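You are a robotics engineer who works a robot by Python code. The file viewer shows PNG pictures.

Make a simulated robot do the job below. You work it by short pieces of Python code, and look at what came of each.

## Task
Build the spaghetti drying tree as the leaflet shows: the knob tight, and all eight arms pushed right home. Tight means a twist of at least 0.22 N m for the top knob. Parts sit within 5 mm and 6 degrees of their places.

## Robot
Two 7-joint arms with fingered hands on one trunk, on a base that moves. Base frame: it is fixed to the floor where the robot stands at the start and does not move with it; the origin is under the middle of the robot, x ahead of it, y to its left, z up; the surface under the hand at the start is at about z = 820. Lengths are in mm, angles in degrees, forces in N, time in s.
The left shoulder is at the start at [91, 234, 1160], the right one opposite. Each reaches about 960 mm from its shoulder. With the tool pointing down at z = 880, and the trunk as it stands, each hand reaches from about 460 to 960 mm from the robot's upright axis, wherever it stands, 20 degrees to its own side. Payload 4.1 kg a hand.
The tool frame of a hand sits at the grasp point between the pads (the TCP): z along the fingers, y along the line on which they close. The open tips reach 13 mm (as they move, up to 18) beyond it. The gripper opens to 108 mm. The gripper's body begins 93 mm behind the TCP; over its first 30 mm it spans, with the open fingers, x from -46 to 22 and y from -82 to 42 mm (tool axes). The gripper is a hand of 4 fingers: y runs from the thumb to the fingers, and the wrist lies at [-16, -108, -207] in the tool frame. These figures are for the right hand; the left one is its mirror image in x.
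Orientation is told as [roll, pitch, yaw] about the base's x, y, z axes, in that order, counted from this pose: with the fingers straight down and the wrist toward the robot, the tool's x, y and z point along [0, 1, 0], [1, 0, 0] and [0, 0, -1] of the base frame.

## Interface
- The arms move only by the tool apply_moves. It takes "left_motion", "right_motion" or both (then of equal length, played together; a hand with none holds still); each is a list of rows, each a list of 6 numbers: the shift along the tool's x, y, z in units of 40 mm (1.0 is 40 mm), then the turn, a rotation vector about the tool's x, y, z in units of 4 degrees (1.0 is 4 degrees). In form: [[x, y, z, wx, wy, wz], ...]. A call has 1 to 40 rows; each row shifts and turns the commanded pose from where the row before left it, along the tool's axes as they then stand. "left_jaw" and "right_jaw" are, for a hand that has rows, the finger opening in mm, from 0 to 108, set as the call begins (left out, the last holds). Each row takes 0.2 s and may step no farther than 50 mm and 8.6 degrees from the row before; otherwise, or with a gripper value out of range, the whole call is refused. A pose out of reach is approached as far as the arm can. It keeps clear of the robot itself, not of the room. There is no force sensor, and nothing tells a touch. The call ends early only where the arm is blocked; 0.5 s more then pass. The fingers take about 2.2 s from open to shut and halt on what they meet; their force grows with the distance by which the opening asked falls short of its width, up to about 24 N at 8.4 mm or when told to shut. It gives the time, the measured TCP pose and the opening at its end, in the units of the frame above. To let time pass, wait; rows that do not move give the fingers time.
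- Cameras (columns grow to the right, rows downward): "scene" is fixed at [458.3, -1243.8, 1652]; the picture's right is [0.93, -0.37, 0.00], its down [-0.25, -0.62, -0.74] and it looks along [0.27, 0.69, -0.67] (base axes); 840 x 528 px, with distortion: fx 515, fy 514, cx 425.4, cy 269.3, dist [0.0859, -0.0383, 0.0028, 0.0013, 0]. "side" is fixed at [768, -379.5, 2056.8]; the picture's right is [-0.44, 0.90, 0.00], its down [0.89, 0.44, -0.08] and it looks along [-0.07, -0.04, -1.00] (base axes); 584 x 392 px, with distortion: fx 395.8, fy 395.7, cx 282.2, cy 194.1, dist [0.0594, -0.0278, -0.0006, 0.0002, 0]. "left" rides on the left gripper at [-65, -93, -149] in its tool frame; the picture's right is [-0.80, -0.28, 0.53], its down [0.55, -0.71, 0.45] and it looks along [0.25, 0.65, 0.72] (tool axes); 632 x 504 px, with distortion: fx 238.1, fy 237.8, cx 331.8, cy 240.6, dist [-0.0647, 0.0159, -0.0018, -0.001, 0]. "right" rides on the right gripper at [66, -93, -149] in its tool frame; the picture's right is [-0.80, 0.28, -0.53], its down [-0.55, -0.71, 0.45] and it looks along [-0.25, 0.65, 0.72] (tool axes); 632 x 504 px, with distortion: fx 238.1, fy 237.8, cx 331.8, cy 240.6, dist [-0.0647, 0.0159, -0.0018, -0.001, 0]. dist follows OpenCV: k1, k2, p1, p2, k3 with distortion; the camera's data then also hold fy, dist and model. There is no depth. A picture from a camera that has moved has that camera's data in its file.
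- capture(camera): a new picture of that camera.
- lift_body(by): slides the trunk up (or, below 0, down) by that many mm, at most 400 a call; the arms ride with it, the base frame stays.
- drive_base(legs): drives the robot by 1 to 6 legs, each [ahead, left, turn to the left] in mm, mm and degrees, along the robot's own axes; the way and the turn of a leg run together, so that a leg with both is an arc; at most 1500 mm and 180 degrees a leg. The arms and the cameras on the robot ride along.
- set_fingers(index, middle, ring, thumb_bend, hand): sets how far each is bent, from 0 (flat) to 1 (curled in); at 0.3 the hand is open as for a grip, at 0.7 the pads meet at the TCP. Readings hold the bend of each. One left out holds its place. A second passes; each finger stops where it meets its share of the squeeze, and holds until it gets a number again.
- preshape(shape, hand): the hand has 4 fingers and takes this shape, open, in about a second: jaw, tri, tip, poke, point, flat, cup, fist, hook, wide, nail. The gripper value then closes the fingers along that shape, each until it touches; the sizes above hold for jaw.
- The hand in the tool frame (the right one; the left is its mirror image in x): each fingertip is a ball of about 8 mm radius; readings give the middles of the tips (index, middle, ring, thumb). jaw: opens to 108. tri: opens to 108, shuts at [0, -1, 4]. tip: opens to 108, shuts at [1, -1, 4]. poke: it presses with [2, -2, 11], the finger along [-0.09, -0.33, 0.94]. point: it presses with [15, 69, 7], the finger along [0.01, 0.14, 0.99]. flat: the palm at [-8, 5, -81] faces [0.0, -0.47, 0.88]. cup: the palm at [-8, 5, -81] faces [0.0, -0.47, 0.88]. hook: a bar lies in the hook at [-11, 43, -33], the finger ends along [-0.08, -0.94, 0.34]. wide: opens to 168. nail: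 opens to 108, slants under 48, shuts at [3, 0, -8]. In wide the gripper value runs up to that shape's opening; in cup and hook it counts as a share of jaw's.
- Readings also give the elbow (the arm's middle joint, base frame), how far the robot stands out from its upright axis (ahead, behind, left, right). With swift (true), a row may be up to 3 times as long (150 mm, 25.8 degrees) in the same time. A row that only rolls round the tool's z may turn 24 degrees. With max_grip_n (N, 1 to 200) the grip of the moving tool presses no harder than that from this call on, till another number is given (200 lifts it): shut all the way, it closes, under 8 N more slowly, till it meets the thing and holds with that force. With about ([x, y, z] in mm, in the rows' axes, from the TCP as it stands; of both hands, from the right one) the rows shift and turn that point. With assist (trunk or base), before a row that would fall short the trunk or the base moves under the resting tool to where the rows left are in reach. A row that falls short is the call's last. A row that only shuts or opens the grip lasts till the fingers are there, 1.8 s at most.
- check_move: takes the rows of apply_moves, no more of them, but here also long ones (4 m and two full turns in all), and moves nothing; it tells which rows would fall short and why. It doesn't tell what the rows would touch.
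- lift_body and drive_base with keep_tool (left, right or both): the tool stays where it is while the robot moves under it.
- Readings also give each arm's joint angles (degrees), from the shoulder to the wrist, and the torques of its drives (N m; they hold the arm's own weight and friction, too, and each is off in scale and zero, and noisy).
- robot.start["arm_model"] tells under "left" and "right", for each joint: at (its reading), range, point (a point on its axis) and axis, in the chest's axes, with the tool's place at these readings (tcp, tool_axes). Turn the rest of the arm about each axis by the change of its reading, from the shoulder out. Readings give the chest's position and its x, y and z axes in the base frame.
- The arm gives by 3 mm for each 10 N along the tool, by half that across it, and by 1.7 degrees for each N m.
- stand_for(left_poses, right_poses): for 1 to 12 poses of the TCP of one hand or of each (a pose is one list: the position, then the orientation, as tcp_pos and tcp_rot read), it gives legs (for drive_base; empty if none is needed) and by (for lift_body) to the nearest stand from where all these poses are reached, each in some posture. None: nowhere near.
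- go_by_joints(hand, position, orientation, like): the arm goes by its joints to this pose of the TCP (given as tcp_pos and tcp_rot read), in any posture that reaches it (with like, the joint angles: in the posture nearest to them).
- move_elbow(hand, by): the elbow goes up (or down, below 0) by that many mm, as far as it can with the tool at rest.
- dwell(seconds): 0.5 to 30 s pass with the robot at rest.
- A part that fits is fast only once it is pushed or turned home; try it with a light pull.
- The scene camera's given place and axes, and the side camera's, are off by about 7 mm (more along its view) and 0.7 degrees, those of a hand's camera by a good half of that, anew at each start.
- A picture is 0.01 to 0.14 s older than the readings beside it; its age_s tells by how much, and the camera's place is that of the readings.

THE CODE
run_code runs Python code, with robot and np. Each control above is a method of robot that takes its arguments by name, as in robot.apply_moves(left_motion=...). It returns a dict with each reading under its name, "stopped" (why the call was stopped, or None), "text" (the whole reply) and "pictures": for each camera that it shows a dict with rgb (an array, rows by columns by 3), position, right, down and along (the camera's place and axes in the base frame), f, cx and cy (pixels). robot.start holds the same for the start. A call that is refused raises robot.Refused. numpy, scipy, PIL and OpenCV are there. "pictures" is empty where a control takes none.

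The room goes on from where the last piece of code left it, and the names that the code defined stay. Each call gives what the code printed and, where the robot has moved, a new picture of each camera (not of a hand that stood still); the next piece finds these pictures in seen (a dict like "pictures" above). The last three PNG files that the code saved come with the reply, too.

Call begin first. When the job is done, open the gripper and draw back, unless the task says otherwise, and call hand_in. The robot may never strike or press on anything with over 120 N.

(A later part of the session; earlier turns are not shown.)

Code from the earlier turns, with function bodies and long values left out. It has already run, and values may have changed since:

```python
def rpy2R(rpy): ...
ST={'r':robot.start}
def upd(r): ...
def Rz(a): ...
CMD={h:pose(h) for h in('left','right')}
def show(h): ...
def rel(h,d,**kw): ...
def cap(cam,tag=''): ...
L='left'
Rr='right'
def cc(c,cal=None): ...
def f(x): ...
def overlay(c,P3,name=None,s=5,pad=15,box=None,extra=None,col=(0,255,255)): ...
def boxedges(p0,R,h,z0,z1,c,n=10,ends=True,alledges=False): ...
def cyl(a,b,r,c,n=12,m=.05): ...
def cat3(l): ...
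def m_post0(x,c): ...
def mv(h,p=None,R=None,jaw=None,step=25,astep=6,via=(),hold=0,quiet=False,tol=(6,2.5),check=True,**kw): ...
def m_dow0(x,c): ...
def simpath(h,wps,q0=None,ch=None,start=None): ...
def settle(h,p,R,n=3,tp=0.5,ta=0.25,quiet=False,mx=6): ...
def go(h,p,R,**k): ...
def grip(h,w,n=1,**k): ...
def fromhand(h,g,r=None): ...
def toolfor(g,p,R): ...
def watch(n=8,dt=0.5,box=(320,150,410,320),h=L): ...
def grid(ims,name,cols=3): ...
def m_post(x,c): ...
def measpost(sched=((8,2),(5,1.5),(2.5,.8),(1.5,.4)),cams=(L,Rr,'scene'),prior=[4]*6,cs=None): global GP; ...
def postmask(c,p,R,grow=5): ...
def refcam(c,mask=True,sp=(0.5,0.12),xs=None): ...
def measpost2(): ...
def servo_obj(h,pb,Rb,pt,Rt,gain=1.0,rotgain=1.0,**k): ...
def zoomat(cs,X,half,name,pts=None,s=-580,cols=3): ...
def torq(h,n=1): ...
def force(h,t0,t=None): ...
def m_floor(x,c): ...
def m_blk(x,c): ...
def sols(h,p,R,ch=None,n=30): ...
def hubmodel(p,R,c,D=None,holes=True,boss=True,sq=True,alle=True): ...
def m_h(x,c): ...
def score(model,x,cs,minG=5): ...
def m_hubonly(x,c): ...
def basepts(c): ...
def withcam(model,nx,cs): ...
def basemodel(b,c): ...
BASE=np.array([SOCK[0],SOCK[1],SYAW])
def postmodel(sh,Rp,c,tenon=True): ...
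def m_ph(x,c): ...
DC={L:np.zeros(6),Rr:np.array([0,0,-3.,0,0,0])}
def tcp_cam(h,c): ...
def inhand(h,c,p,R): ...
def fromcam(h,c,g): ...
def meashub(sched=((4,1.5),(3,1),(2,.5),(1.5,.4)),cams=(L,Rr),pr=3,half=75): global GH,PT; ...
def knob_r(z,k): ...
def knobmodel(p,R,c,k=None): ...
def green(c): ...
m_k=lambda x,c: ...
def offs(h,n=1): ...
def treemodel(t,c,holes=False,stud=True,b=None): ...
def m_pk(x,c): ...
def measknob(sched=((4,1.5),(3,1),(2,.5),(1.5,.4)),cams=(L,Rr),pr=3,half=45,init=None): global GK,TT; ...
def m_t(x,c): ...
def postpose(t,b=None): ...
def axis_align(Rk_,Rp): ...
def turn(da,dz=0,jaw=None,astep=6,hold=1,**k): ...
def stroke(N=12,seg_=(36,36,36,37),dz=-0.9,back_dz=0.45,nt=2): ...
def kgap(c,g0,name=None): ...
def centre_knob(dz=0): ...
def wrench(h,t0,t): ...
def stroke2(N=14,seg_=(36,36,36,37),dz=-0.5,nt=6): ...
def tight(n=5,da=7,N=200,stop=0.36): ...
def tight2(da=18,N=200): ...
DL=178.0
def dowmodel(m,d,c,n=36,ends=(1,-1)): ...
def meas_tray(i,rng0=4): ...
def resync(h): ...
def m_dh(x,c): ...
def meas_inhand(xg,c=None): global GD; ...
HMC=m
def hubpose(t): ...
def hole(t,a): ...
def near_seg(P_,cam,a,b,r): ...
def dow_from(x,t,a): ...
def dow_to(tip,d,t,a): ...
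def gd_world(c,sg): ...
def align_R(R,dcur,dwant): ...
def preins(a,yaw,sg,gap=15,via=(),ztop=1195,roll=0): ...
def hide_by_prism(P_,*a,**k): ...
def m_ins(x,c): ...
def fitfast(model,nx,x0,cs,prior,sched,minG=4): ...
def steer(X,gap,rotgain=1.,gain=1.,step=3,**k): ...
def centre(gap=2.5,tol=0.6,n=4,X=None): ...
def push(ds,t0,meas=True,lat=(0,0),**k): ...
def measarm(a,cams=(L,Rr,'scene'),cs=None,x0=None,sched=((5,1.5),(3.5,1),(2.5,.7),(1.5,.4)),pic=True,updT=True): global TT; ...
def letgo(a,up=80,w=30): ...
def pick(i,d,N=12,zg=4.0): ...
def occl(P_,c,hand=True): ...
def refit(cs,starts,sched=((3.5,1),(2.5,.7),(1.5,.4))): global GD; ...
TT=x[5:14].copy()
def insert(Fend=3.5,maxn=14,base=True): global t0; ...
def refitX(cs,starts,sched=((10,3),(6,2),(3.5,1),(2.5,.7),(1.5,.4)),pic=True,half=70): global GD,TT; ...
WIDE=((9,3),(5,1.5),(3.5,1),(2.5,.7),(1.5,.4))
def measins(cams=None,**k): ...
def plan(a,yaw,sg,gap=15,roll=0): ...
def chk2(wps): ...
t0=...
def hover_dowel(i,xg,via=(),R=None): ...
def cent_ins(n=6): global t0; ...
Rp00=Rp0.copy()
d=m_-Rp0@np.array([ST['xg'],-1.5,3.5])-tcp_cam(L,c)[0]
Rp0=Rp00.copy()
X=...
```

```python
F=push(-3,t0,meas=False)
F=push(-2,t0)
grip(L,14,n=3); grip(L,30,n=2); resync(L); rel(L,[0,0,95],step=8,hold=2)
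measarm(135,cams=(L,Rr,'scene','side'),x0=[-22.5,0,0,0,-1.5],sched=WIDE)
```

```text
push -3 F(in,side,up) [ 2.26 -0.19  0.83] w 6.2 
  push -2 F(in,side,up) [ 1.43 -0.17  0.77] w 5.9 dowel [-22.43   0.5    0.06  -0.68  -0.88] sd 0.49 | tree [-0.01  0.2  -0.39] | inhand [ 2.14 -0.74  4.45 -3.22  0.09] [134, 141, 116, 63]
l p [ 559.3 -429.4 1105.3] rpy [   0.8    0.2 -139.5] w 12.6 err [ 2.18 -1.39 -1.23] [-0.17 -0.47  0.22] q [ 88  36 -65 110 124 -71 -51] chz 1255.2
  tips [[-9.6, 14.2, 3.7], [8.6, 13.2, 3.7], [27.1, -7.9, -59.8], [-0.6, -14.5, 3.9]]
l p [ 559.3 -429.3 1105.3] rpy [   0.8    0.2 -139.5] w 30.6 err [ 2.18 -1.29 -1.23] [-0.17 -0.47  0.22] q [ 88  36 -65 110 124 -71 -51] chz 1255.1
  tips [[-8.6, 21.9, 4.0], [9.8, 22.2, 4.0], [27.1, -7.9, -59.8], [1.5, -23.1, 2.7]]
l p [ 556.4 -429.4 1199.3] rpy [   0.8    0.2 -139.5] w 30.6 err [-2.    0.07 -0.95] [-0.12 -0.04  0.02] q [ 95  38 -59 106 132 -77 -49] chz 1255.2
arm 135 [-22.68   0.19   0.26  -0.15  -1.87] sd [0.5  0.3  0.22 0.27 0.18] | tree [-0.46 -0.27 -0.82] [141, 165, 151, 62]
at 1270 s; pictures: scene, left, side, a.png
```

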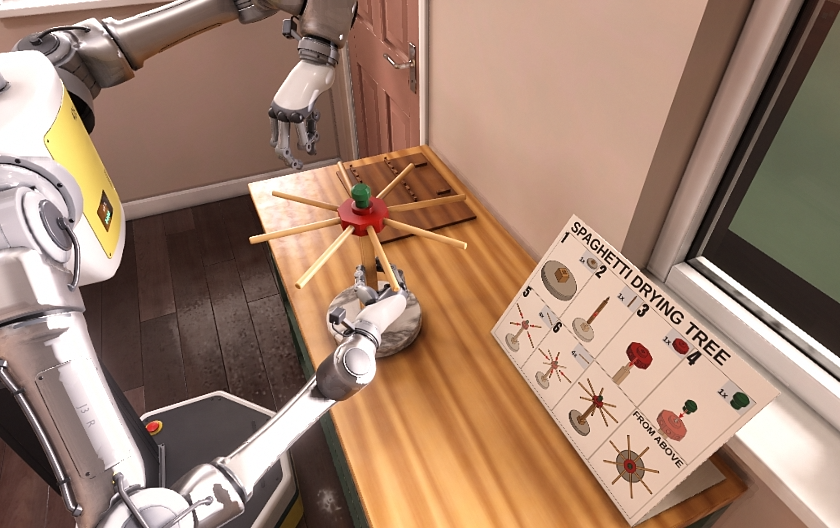

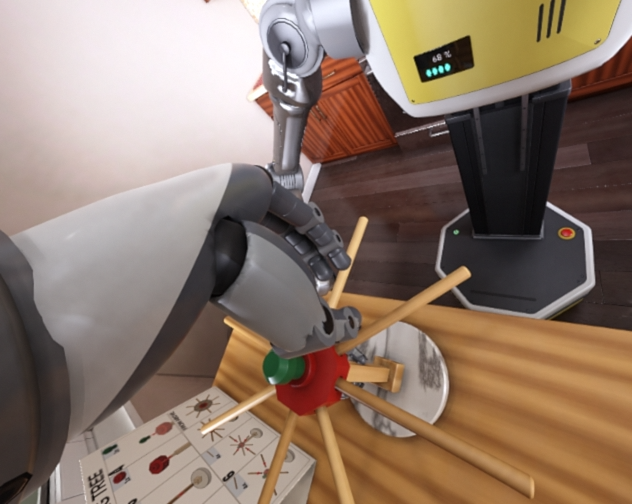

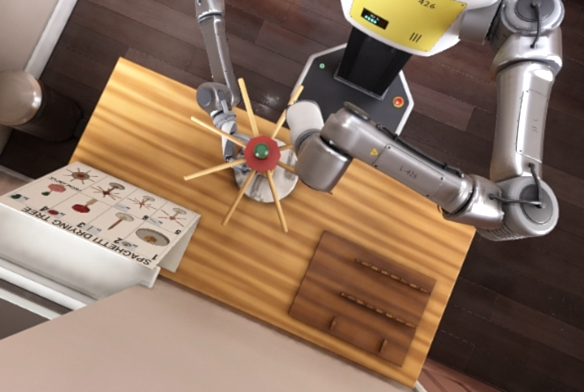

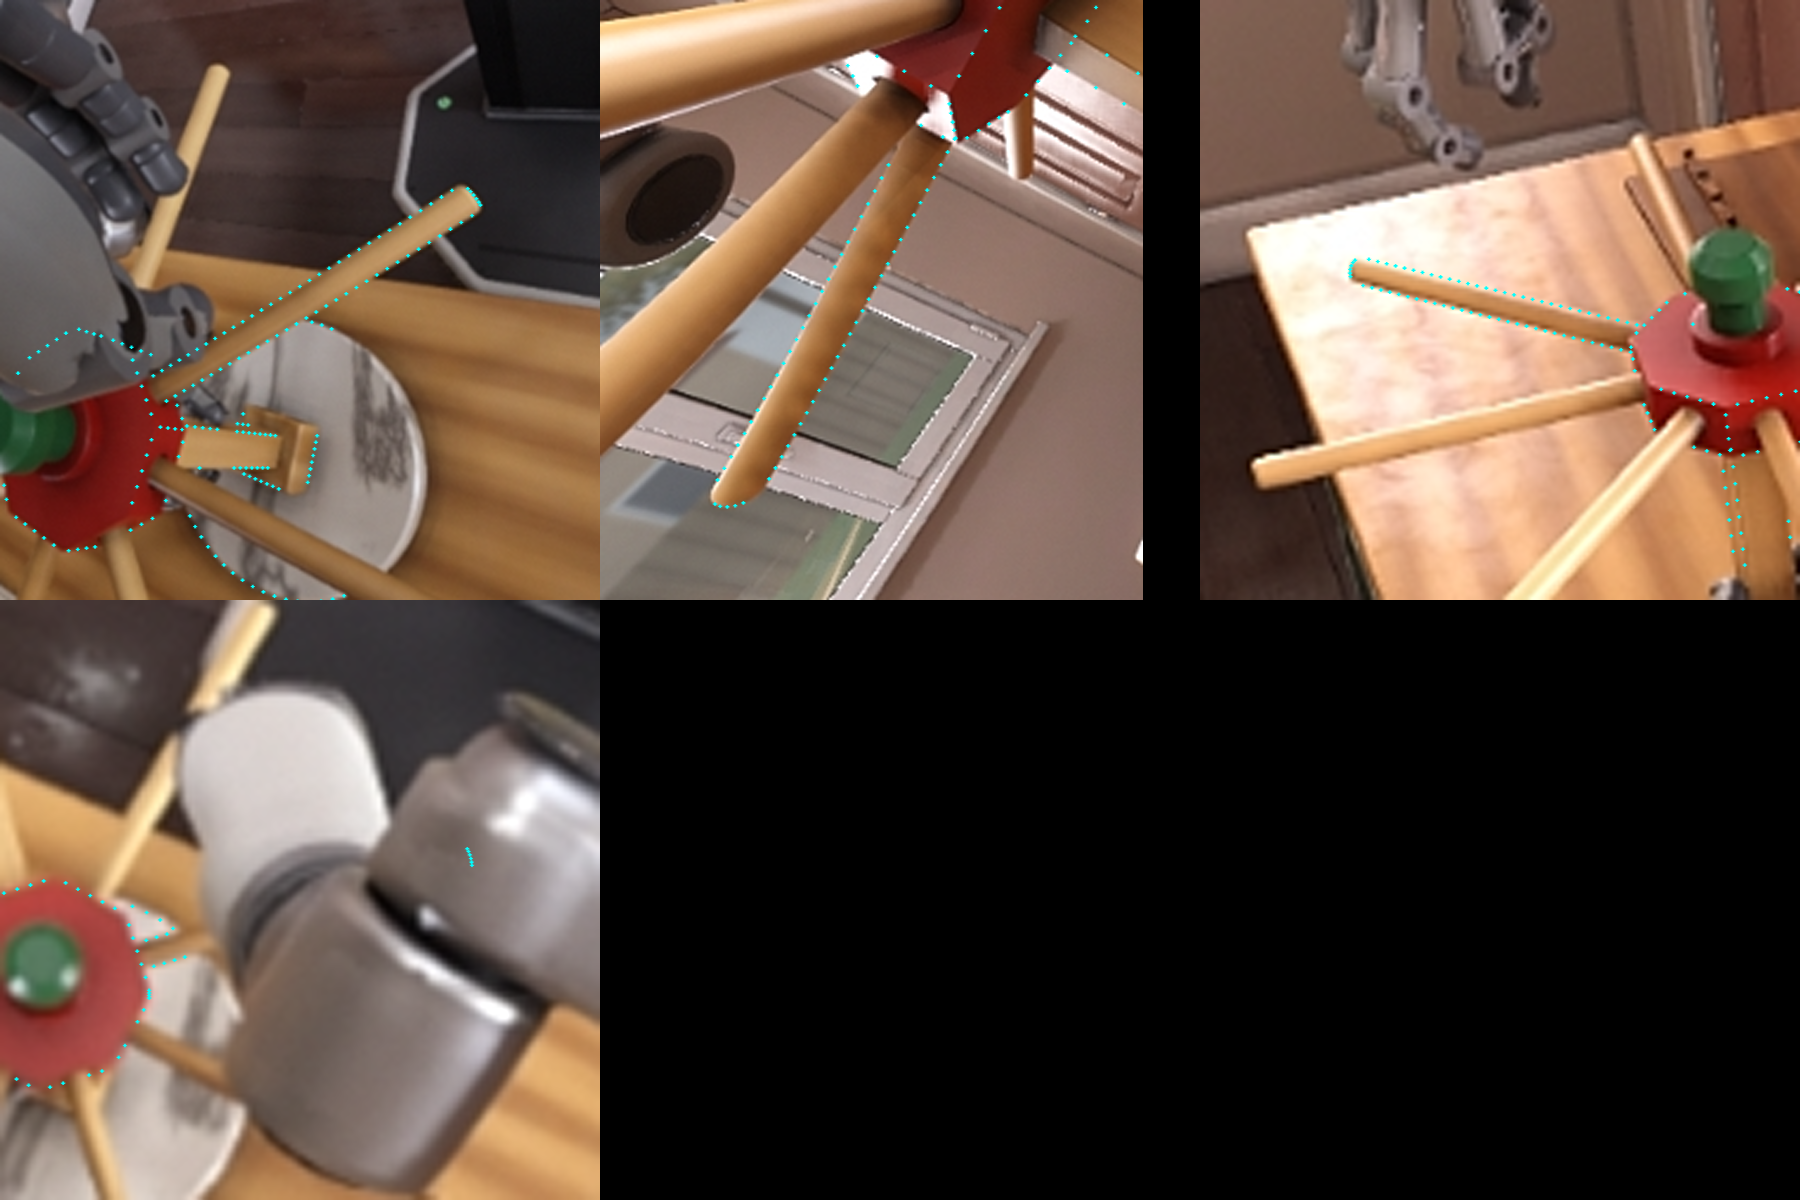

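```python
grip(Rr,22,n=3);grip(Rr,34,n=2);grip(Rr,60,n=2);upd(robot.dwell(seconds=2))
resync(L)
VIEWS=[]
def view(p,yaw,via=()):
    mv(L,p,rpy2R([0,0,yaw]),via=via,hold=2,quiet=True,tol=(10,3));upd(robot.dwell(seconds=.5));resync(L);c=cap(L,'fin');c['mask']=HMC;VIEWS.append(c);show(L);return c
view([600,-400,1270],-135)
view([745,-470,1270],-90)
grid([overlay(c,np.array([[0,0,1e5]]),s=1.4) for c in VIEWS],'a.png')
```

```text
r p [ 637.8 -511.3  982.9] rpy [90.   0.1  0.5] w 20.3 err [-0.32 -0.47  1.03] [-0.01  0.    0.11] q [  5  50 -36 107 -14  18 145] chz 1255.2
  tips [[9.0, 19.0, 5.1], [-8.8, 19.0, 5.3], [-27.9, -7.0, -61.0], [-0.4, -20.8, 4.6]]
r p [ 637.3 -512.3  982.1] rpy [90.   0.1  0.5] w 29.3 err [-0.82 -1.47  0.23] [-0.01  0.    0.11] q [  6  50 -37 106 -14  18 145] chz 1255.2
  tips [[10.4, 24.4, 4.7], [-8.8, 24.6, 5.5], [-27.1, -7.2, -60.0], [-2.4, -25.5, 4.0]]
r p [ 637.3 -512.3  982.1] rpy [90.   0.1  0.5] w 59.4 err [-0.82 -1.47  0.23] [-0.01  0.    0.11] q [  6  50 -37 106 -14  18 145] chz 1255.2
  tips [[9.8, 36.4, 4.2], [-8.7, 37.4, 4.1], [-27.1, -7.2, -60.0], [-4.0, -37.8, 3.0]]
l p [ 602.1 -402.2 1270.7] rpy [  -0.1   -0.3 -135.2] w 30.6 err [ 0.17 -0.94  0.41] [ 0.01  0.09 -0.09] q [100  40 -56  95 137 -86 -50] chz 1255.3
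l p [ 744.2 -469.6 1269.1] rpy [ -0.2   0.1 -90.3] w 30.6 err [ 0.51 -0.51 -0.16] [-0.03 -0.06 -0.01] q [106  33 -68  77 121 -68 -22] chz 1255.7
at 1286 s; pictures: scene, right, left, side, a.png
```

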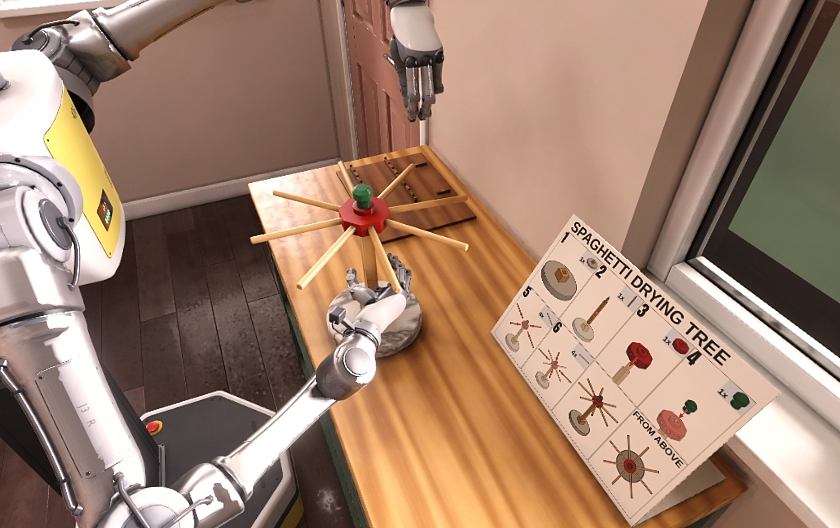

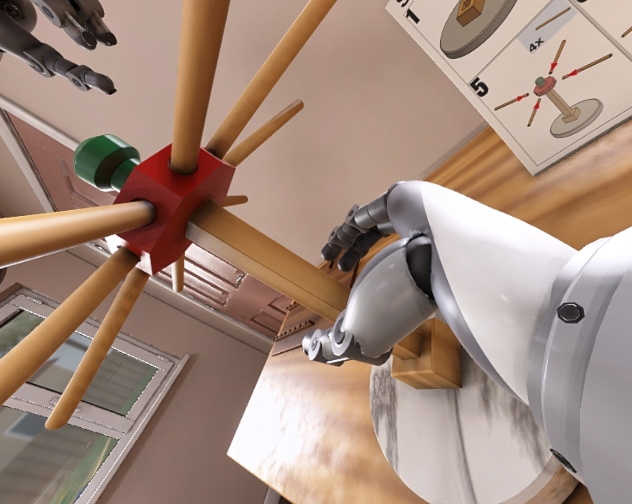

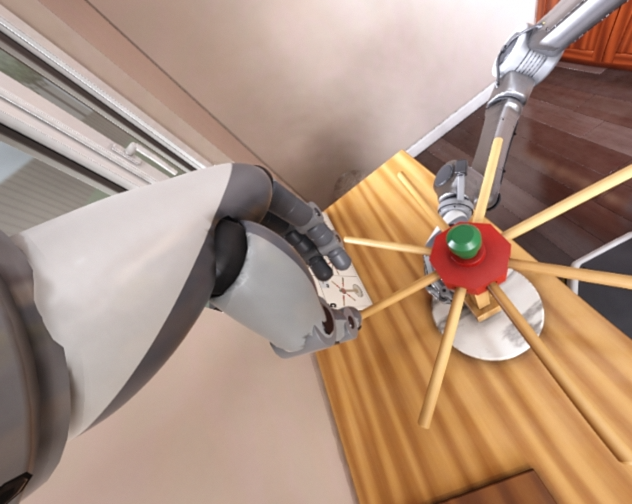

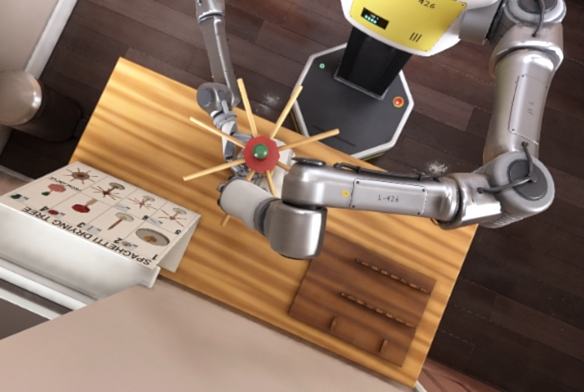

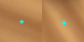

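```python
view([640,-600,1260],-10)
view([700,-400,1260],-40)
mv(L,[700,-120,1200],Rp0,hold=2,quiet=True,tol=(10,3));upd(robot.dwell(seconds=.5));resync(L)
AZ=[0,45,90,135,180,225,270,315]
def m_all(x,c):
    t=x[:9];cam=cc(c)['position'];sh,Rh_=hubpose(t);o=treemodel(t,c,stud=False)
    seg=[dow_from([x[9+3*i],0,0.15,x[10+3*i],x[11+3*i]],t,a) for i,a in enumerate(AZ)]
    dms=[dowmodel(tip+d*DL/2,d,c,20,ends=(1,)) for tip,d in seg]
    if ST.get('novis'): return cat3(dms+[o])
    out=[]
    for i,dm in enumerate(dms):
        tip,d=seg[i]
        h=hide_by_prism(dm[0],cam,sh,Rh_,44,-0.5,27,80,.9)|hide_by_prism(dm[0],cam,sh,Rh_,19,-240,73,80,.9)|occl(dm[0],c)|((dm[0]-tip)@d<26)
        for j,(tb,db) in enumerate(seg):
            if j!=i: h|=near_seg(dm[0],cam,tb+db*30,tb+db*DL,7.5)
        out.append((dm[0],dm[1],dm[2]&~h))
    h1=hide_by_prism(o[0],cam,sh,Rh_,18.5,38,73,30,.4)|occl(o[0],c)
    for tb,db in seg: h1|=near_seg(o[0],cam,tb+db*25,tb+db*DL,7.5)
    return cat3(out+[(o[0],o[1],o[2]&~h1)])
def measall(cs,sched=((7,2),(5,1.5),(3.5,1),(2.5,.7),(1.5,.4))):
    cams=[c['cam'] for c in cs]
    x0=np.r_[TT[:3],0,0,0,TT[6:9],np.tile([-22.5,0,-1.7],8),np.concatenate([DC[k] for k in cams])]
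    prior=[.8,.8,1,.3,.3,.3,.3,.3,.5]+[4,2,1.5]*8+sum([[2.5,2.5,2.5,.25,.25,.25] if k in(L,Rr) else [3,3,3,.1,.1,.1] for k in cams],[])
    x,m=fitfast(m_all,33,x0,cs,prior,sched)
    print('tree',x[:9],'sd',ST['sd'][:9])
    for i,a in enumerate(AZ): print(a,x[9+3*i:12+3*i],'sd',ST['sd'][9+3*i:12+3*i])
    print([len(m_[0]) for m_ in ST['ms']]);print(x[33:].reshape(-1,6))
    return x,m
csF=VIEWS+[cap(Rr,'fin'),cap('scene','fin'),cap('side','fin')]
x,m=measall(csF)
sh,Rh_=hubpose(x[:9])
zoomat(csF[:4]+csF[5:],sh,230,'a.png',pts=lambda c:(lambda o:o[0][o[2]])(m(x,c)),s=-600)
```

```text
l p [ 641.  -599.8 1259.2] rpy [  0.1  -0.1 -10. ] w 30.7 err [-0.2  -0.14  0.56] [ 0.06 -0.03  0.04] q [136  18 -96  96  95 -64  98] chz 1255.7
l p [ 698.6 -401.9 1263.2] rpy [  0.4  -0.3 -39.9] w 30.7 err [ 0.04 -0.27  0.77] [ 0.01 -0.01 -0.02] q [125  50 -98 114  92 -46  55] chz 1255.1
tree [-0.01  0.14 -0.56  0.02 -0.08  0.04  0.25 -0.12 -0.71] sd [0.11 0.08 0.35 0.19 0.26 0.24 0.15 0.14 0.33]
0 [-22.76  -1.86  -1.9 ] sd [0.4  0.2  0.17]
45 [-22.01  -0.94  -1.95] sd [0.4  0.19 0.18]
90 [-21.96  -1.47  -1.53] sd [0.31 0.18 0.17]
135 [-22.2   -0.33  -1.84] sd [0.38 0.19 0.16]
180 [-22.21  -1.96  -1.72] sd [0.47 0.2  0.17]
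225 [-21.92  -1.59  -1.42] sd [0.35 0.18 0.18]
270 [-21.66  -1.    -1.7 ] sd [0.43 0.18 0.16]
315 [-21.71  -0.74  -1.72] sd [0.44 0.19 0.17]
[246, 335, 280, 314, 295, 372, 307]
[[ 0.43  0.68  2.49  0.15 -0.02  0.  ]
 [ 2.44  0.67  2.43  0.04  0.07 -0.09]
 [ 0.98 -2.48  3.33 -0.07 -0.06  0.  ]
 [ 0.96  0.14  3.42 -0.02 -0.15 -0.01]
 [-0.14  0.96  0.57 -0.09 -0.27 -0.22]
 [-0.26 -4.05  3.78 -0.01 -0.04  0.04]
 [-2.17  1.8   4.1   0.05  0.09  0.02]]
at 1296 s; pictures: scene, left, side, a.png
```

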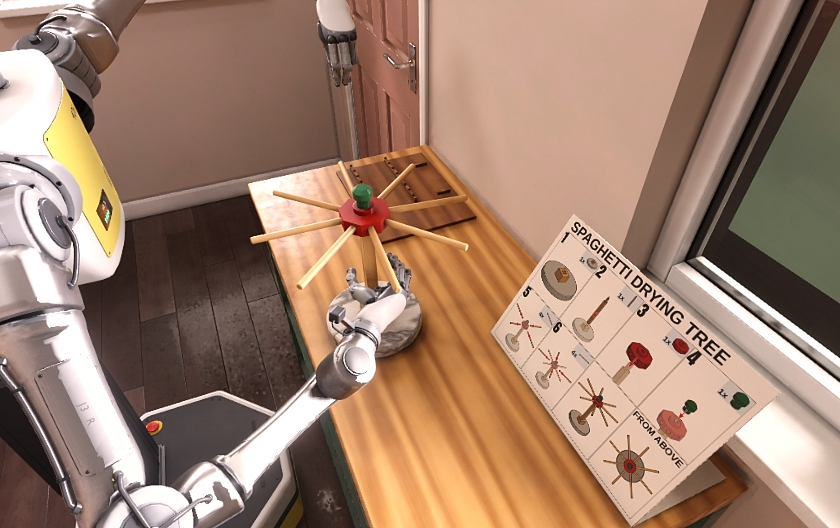

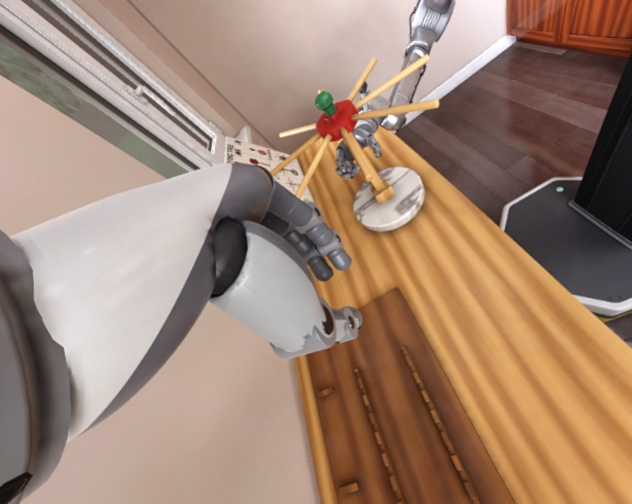

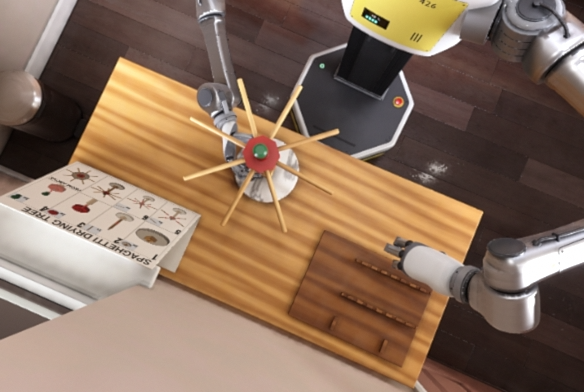

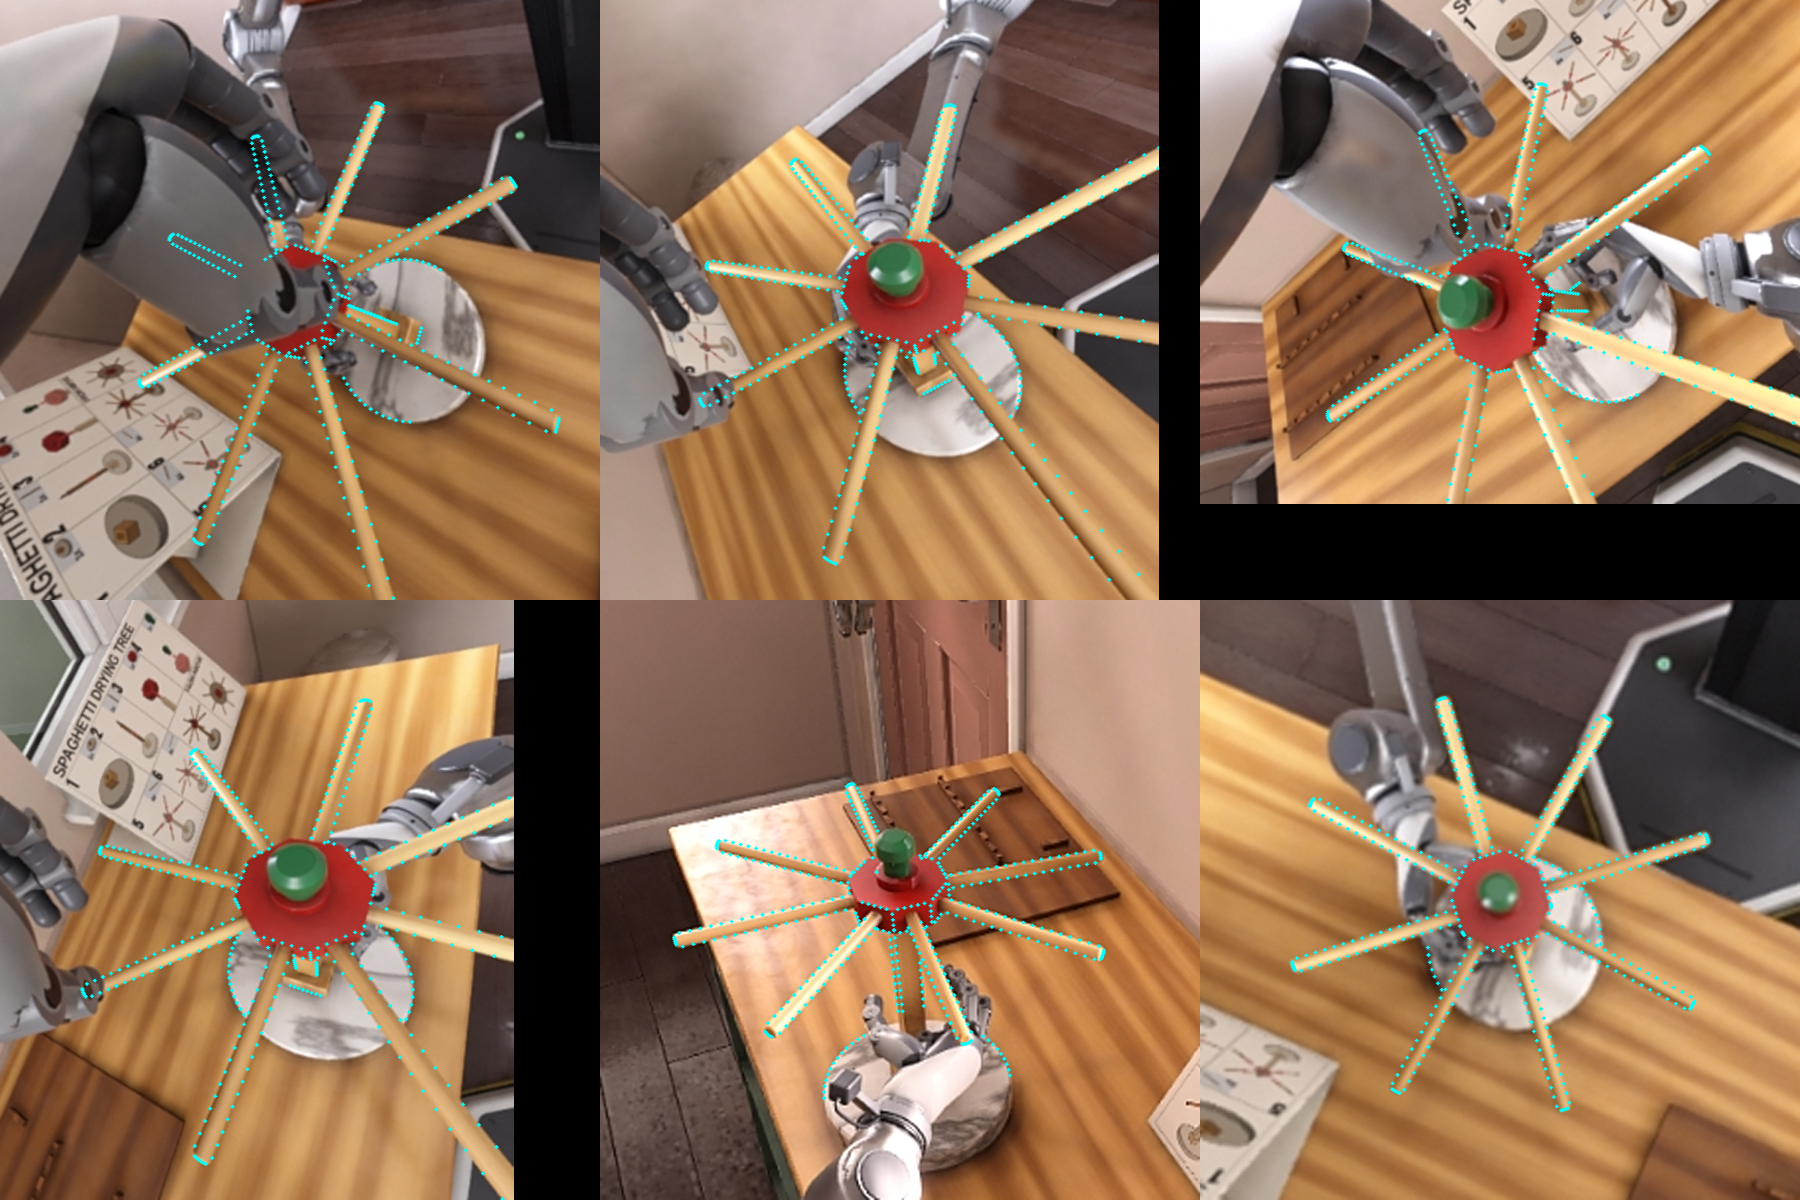

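```python
resync(Rr);pR0=CMD[Rr][0].copy();RR0=CMD[Rr][1].copy()
RV=[cap(Rr,'fin')]
rel(Rr,[0,-45,0],step=8,hold=2);upd(robot.dwell(seconds=.5));RV.append(cap(Rr,'fin'))
def m_all2(x,c):
    global BASE
    b0=BASE;BASE=b0+np.array([0,0,x[33]])
    y=x[:33].copy();y[2]-=x[33]
    try: return m_all(y,c)
    finally: BASE=b0
def measall2(cs,x0=None,sched=((6,2),(4,1.2),(2.5,.7),(1.5,.4),(1.5,.4))):
    cams=[c['cam'] for c in cs]
    x0=np.r_[x0 if x0 is not None else np.r_[TT[:3],0,0,0,TT[6:9],np.tile([-22.2,0,-1.7],8),0],np.concatenate([DC[k] for k in cams])]
    prior=[.8,.8,3,.3,.3,.3,.3,.3,3]+[4,2,1.5]*8+[3]+sum([[2.5,2.5,2.5,.25,.25,.25] if k in(L,Rr) else [3,3,3,.1,.1,.1] for k in cams],[])
    x,m=fitfast(m_all2,34,x0,cs,prior,sched);sd=ST['sd'];by=0.46+x[33];py=0.46+x[2];hy=py+x[8]
    print('tilt',x[:2],'shift',x[3:6],'hub tilt',x[6:8]);print('yaw base %.2f (%.2f) post %.2f (%.2f) hub %.2f'%(by,sd[33],py,sd[2],hy))
    A=x[9:33].reshape(8,3);print('depth',A[:,0]);print('arm yaw in hub',A[:,1]);print('arm yaw to base',A[:,1]+hy-by);print('pitch',A[:,2])
    e=[]
    for i,a in enumerate(AZ):
        tip,d=dow_from([A[i,0],0,.15,A[i,1],A[i,2]],x[:9],a);mid=tip+d*DL/2
        u=Rz(a+by)@np.array([1.,0,0]);nom=np.array([BASE[0],BASE[1],868+222.45+13.1])+u*(42.15-22.7+DL/2);e.append(np.linalg.norm(mid-nom))
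    print('middle off its place on the base',np.array(e))
    return x,m
csF=VIEWS+RV+[cap('scene','fin'),cap('side','fin')]
x,m=measall2(csF,np.r_[x[:33],0])
zoomat(csF[:6],np.array([635.6,-508.5,880]),45,'a.png',pts=lambda c:(lambda o:o[0][o[2]])(m(x,c)),s=-600)
```

```text
r p [ 637.4 -555.9  981. ] rpy [90.1  0.1  0.5] w 59.4 err [-0.24  0.04  0.  ] [0.06 0.04 0.05] q [  4  53 -34 104 -11  24 144] chz 1254.8
tilt [-0.02  0.13] shift [ 0.01 -0.14  0.12] hub tilt [ 0.26 -0.17]
yaw base 0.18 (0.70) post -0.10 (0.40) hub -0.75
depth [-22.79 -22.   -22.02 -22.27 -22.28 -21.93 -21.74 -22.64]
arm yaw in hub [-1.96 -1.04 -1.56 -0.42 -2.05 -1.67 -1.07 -0.72]
arm yaw to base [-2.89 -1.98 -2.5  -1.35 -2.98 -2.61 -2.01 -1.65]
pitch [-1.95 -1.95 -1.49 -1.79 -1.68 -1.42 -1.67 -1.72]
middle off its place on the base [5.61 4.59 4.98 3.51 5.42 4.6  4.18 3.77]
at 1299 s; pictures: scene, right, side, a.png
```

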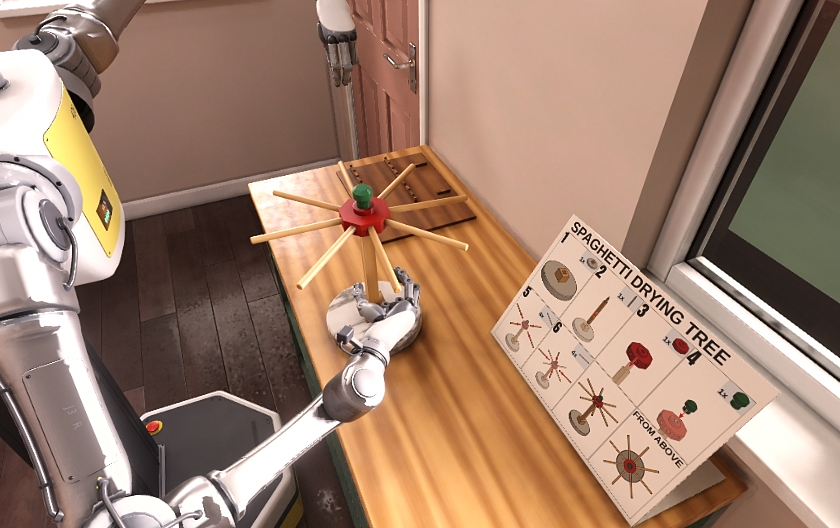

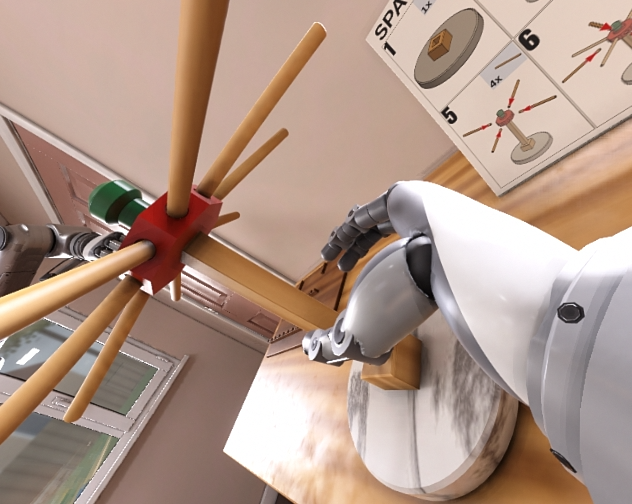

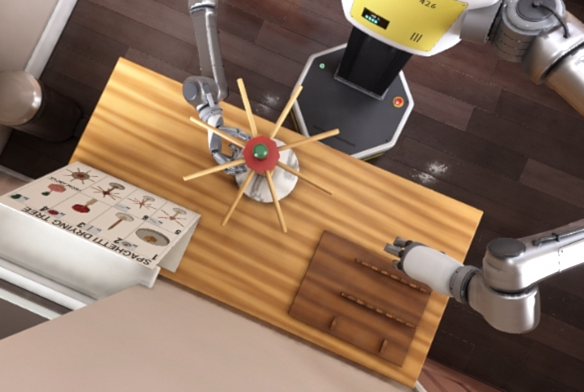

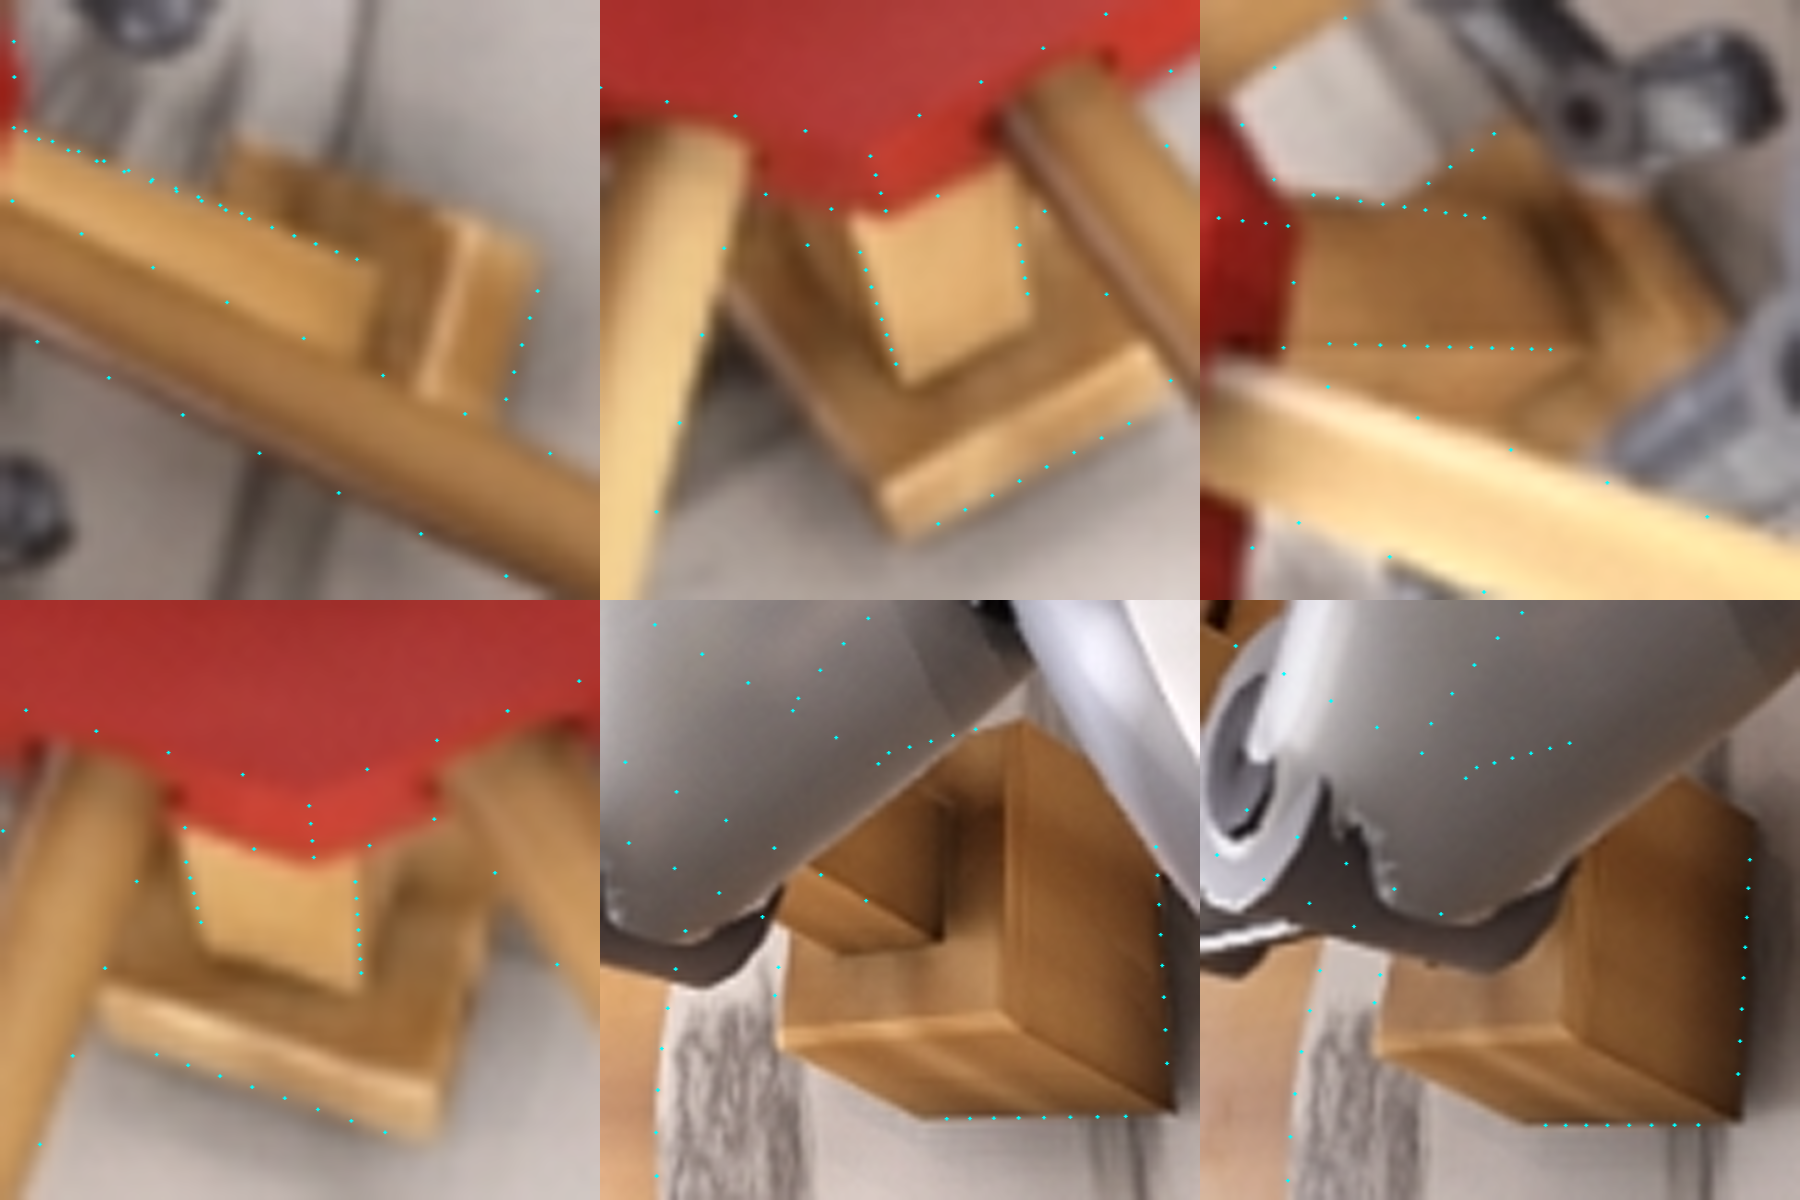

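```python
xF=x[:34].copy();TT=x[:9].copy()
sh,Rp_=postpose(TT[:6]);pc_=sh+Rp_[:,2]*(981-sh[2]);print('post at',pc_)
def aboutz(p,R,th): return pc_+Rz(th)@(p-pc_),Rz(th)@R
simpath(Rr,[(pR0,RR0),aboutz(pR0,RR0,8)])
mv(Rr,pR0,RR0,step=6,hold=2,jaw=40);upd(robot.dwell(seconds=.5))
c=cap(Rr,'g');x2,m=measall2([c,cap('scene'),cap('side')],xF,sched=((4,1.2),(2.5,.7),(1.5,.4)))
pt,Rt=tcp_cam(Rr,c);pt=pt+x2[34:37];sh,Rp_=postpose(x2[:6]);pc_=sh+Rp_[:,2]*(pt[2]-sh[2]);print('post in tool',Rt.T@(pc_-pt),'tips',ST['r']['right_fingertips'])
```

```text
post at [ 635.91 -508.61  981.  ]
[ 638. -511.  981.] q [  6.  50. -37. 106. -13.  19. 144.] err 0 margin 28 elbow [ 235. -876.  997.] wrist [ 531. -719.  965.]
[ 638. -511.  981.] q [ 12.  53. -42. 101. -11.  28. 146.] err 0 margin 26 elbow [ 267. -886. 1018.] wrist [ 561. -731.  965.]
r p [ 638.5 -511.4  979.2] rpy [90.1  0.1  0.5] w 40.4 err [ 0.86 -0.46 -1.8 ] [0.06 0.04 0.05] q [  6  50 -37 106 -12  18 143] chz 1254.8
tilt [0.11 0.19] shift [-0.04 -0.15  0.17] hub tilt [ 0.22 -0.16]
yaw base 0.20 (1.00) post 0.16 (0.60) hub -0.61
depth [-22.68 -21.62 -22.25 -22.81 -21.26 -26.43 -20.79 -20.72]
arm yaw in hub [-2.08 -1.23 -1.26 -0.42 -2.1  -1.69 -1.21 -0.75]
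arm yaw to base [-2.9  -2.05 -2.07 -1.24 -2.92 -2.51 -2.03 -1.56]
pitch [-1.93 -1.9  -1.74 -1.81 -1.71 -1.18 -1.78 -1.76]
middle off its place on the base [6.1  5.05 4.57 3.22 4.81 5.37 4.79 4.87]
post in tool [-0.01 -1.71  2.13] tips [[9.0, 27.9, 4.0], [-8.9, 26.7, 4.4], [-27.2, -7.3, -58.3], [-1.9, -27.9, 2.8]]
at 1302 s; pictures: scene, right, side
```

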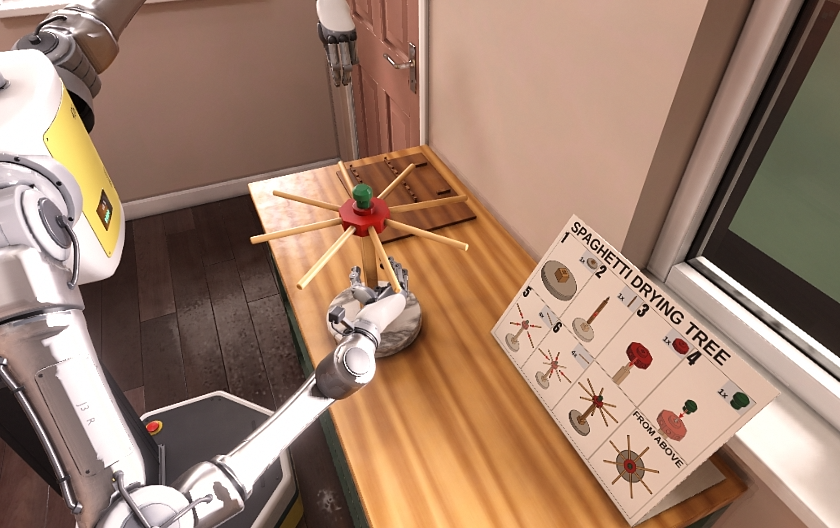

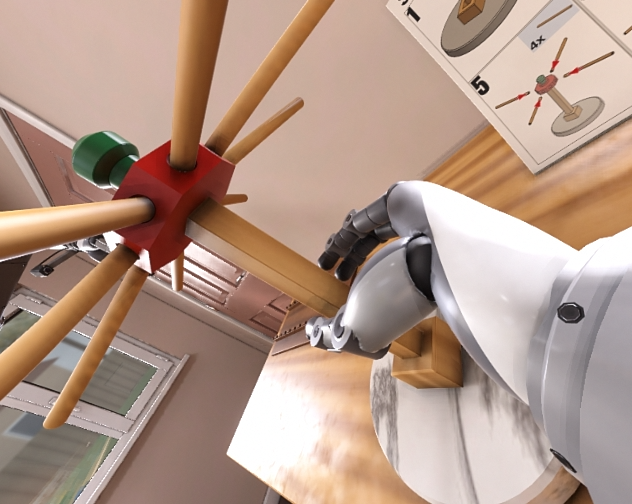

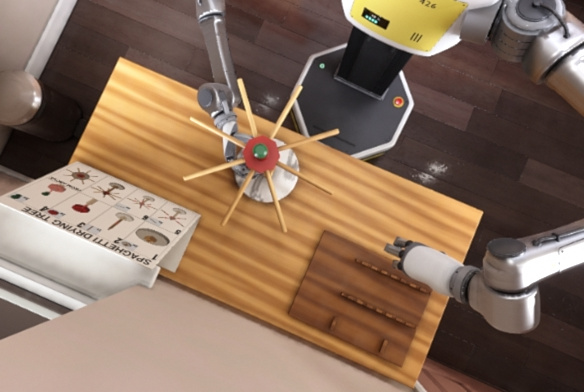

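```python
rel(Rr,[0,-1,0],step=2,hold=1,quiet=True)
grip(Rr,0,max_grip_n=8);upd(robot.dwell(seconds=1.5))
def quick():
    upd(robot.dwell(seconds=.5));cs=[cap(Rr,'g'),cap('scene'),cap('side')]
    global xQ
    x,m=measall2(cs,xQ,sched=((7,2),(4,1.2),(2.5,.7),(1.5,.4)));xQ=x[:34].copy();xQ[33]=0;xQ[9:33:3]=-22.2;xQ[3:6]=0;return x
xQ=xF.copy();quick()
pcm=CMD[Rr][0]+CMD[Rr][1]@np.array([0,-1.7,3.1])
def turn(th):
    p,R=CMD[Rr];mv(Rr,pcm+Rz(th)@(p-pcm),Rz(th)@R,astep=0.6,hold=2)
turn(3);quick();turn(3);quick();print(ST['r']['right_fingertips'])
```

```text
r p [ 638.1 -511.9  980.2] rpy [90.1  0.   0.5] w 16.9 err [ 0.46  0.04 -0.8 ] [ 0.07 -0.06  0.05] q [  6  50 -37 106 -12  18 143] chz 1254.8
  tips [[8.9, 13.6, 4.8], [-9.0, 14.6, 4.5], [-26.5, -6.8, -66.0], [-0.9, -19.1, 2.8]]
tilt [0.08 0.31] shift [-0.01 -0.16  0.19] hub tilt [ 0.23 -0.17]
yaw base 0.15 (0.98) post 0.25 (0.61) hub -0.41
depth [-22.19 -21.61 -22.75 -23.04 -21.55 -26.59 -20.89 -20.77]
arm yaw in hub [-1.87 -1.04 -1.12 -0.26 -1.9  -1.56 -1.09 -0.55]
arm yaw to base [-2.42 -1.59 -1.68 -0.81 -2.45 -2.11 -1.65 -1.1 ]
pitch [-1.87 -1.96 -1.85 -1.84 -1.7  -1.29 -1.67 -1.75]
middle off its place on the base [5.56 4.9  4.54 3.19 4.03 5.32 3.95 4.56]
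r p [ 637.3 -512.   981.3] rpy [89.9  0.   3.4] w 17.6 err [-0.5  -0.16  0.3 ] [-0.13 -0.06 -0.05] q [  8  51 -39 105 -12  22 144] chz 1254.8
tilt [ 0.82 -0.08] shift [ 0.04 -0.07  0.04] hub tilt [ 0.22 -0.17]
yaw base 0.20 (1.00) post 0.17 (0.59) hub -0.31
depth [-22.66 -21.06 -23.27 -22.09 -21.13 -25.67 -21.7  -20.65]
arm yaw in hub [-1.68 -0.84 -1.   -0.13 -1.77 -1.42 -0.98 -0.44]
arm yaw to base [-2.19 -1.34 -1.51 -0.64 -2.28 -1.93 -1.49 -0.95]
pitch [-1.88 -1.91 -1.59 -1.8  -1.68 -1.23 -1.7  -1.75]
middle off its place on the base [7.42 4.75 4.67 2.72 3.4  3.55 6.88 7.07]
r p [ 637.8 -511.9  980.3] rpy [89.9  0.4  6.4] w 18.0 err [-0.15 -0.16 -0.7 ] [-0.17  0.33 -0.05] q [ 10  52 -40 102 -13  26 147] chz 1257.4
tilt [ 0.47 -0.05] shift [-0.11  0.03  0.08] hub tilt [ 0.14 -0.17]
yaw base 0.47 (0.97) post 1.27 (0.61) hub 0.42
depth [-22.18 -20.64 -22.97 -22.66 -21.51 -26.38 -21.29 -20.63]
arm yaw in hub [-1.78 -0.94 -1.3  -0.25 -1.85 -1.48 -1.04 -0.56]
arm yaw to base [-1.83 -0.99 -1.36 -0.3  -1.9  -1.53 -1.1  -0.61]
pitch [-1.85 -1.91 -1.59 -1.81 -1.71 -1.27 -1.65 -1.71]
middle off its place on the base [5.31 3.17 3.08 2.59 3.32 3.76 5.23 5.05]
[[10.7, 13.6, 4.1], [-10.4, 14.5, 4.3], [-27.4, -5.3, -71.3], [-1.1, -20.2, 3.3]]
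at 1311 s; pictures: scene, right, side
```

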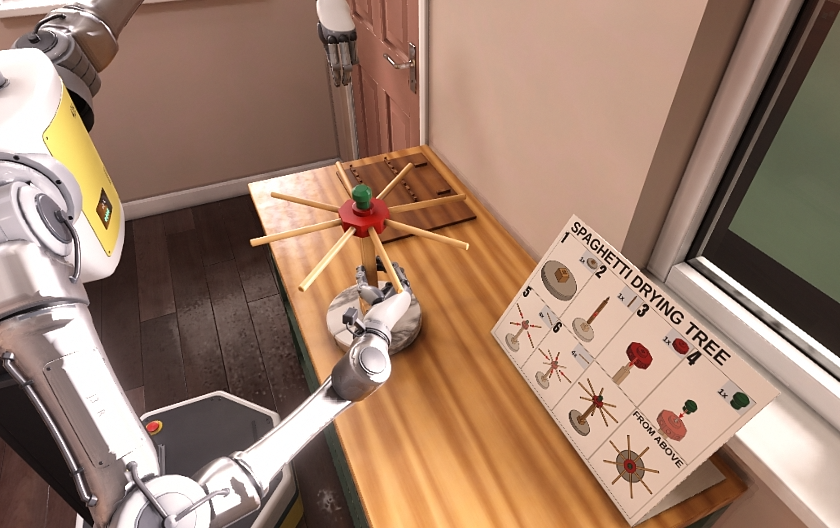

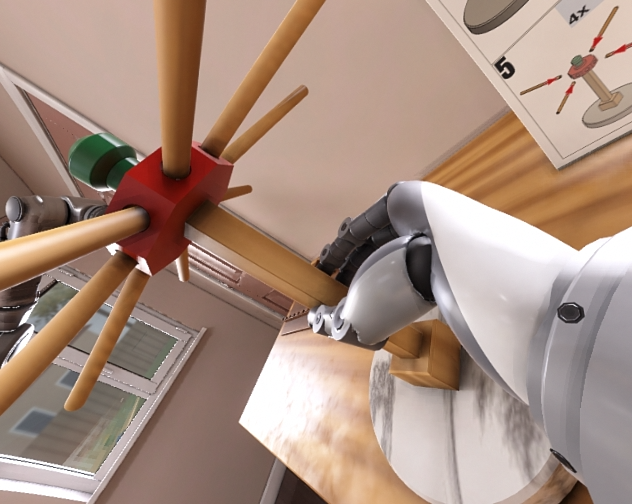

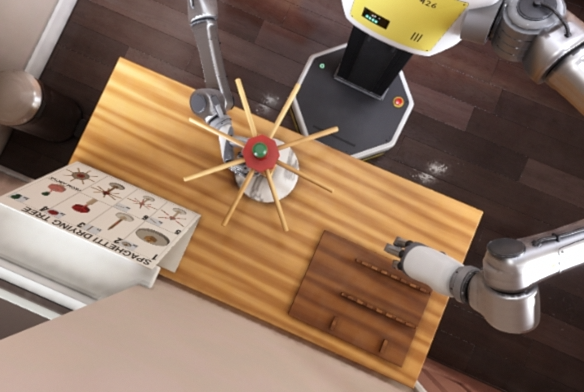

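```python
rel(Rr,[0,0.9,0],step=1,hold=2,quiet=True);pcm=pcm+[0,0.9,0]
turn(2);x=quick()
```

```text
r p [ 638.1 -511.6  980.3] rpy [89.7  0.   8.4] w 17.1 err [ 0.05 -0.83 -0.7 ] [-0.32 -0.11 -0.05] q [ 11  52 -41 101 -13  28 147] chz 1257.4
tilt [0.25 0.1 ] shift [-0.09  0.02  0.05] hub tilt [ 0.13 -0.12]
yaw base 0.43 (0.99) post 2.05 (0.57) hub 0.86
depth [-21.92 -21.54 -22.4  -22.88 -21.56 -26.92 -21.6  -20.8 ]
arm yaw in hub [-1.82 -1.07 -1.45 -0.35 -1.95 -1.54 -1.1  -0.63]
arm yaw to base [-1.39 -0.64 -1.02  0.08 -1.52 -1.11 -0.67 -0.19]
pitch [-1.81 -1.87 -1.64 -1.83 -1.74 -1.29 -1.6  -1.71]
middle off its place on the base [4.11 2.87 2.51 2.57 2.88 4.45 3.7  4.1 ]
at 1314 s; pictures: scene, side
```

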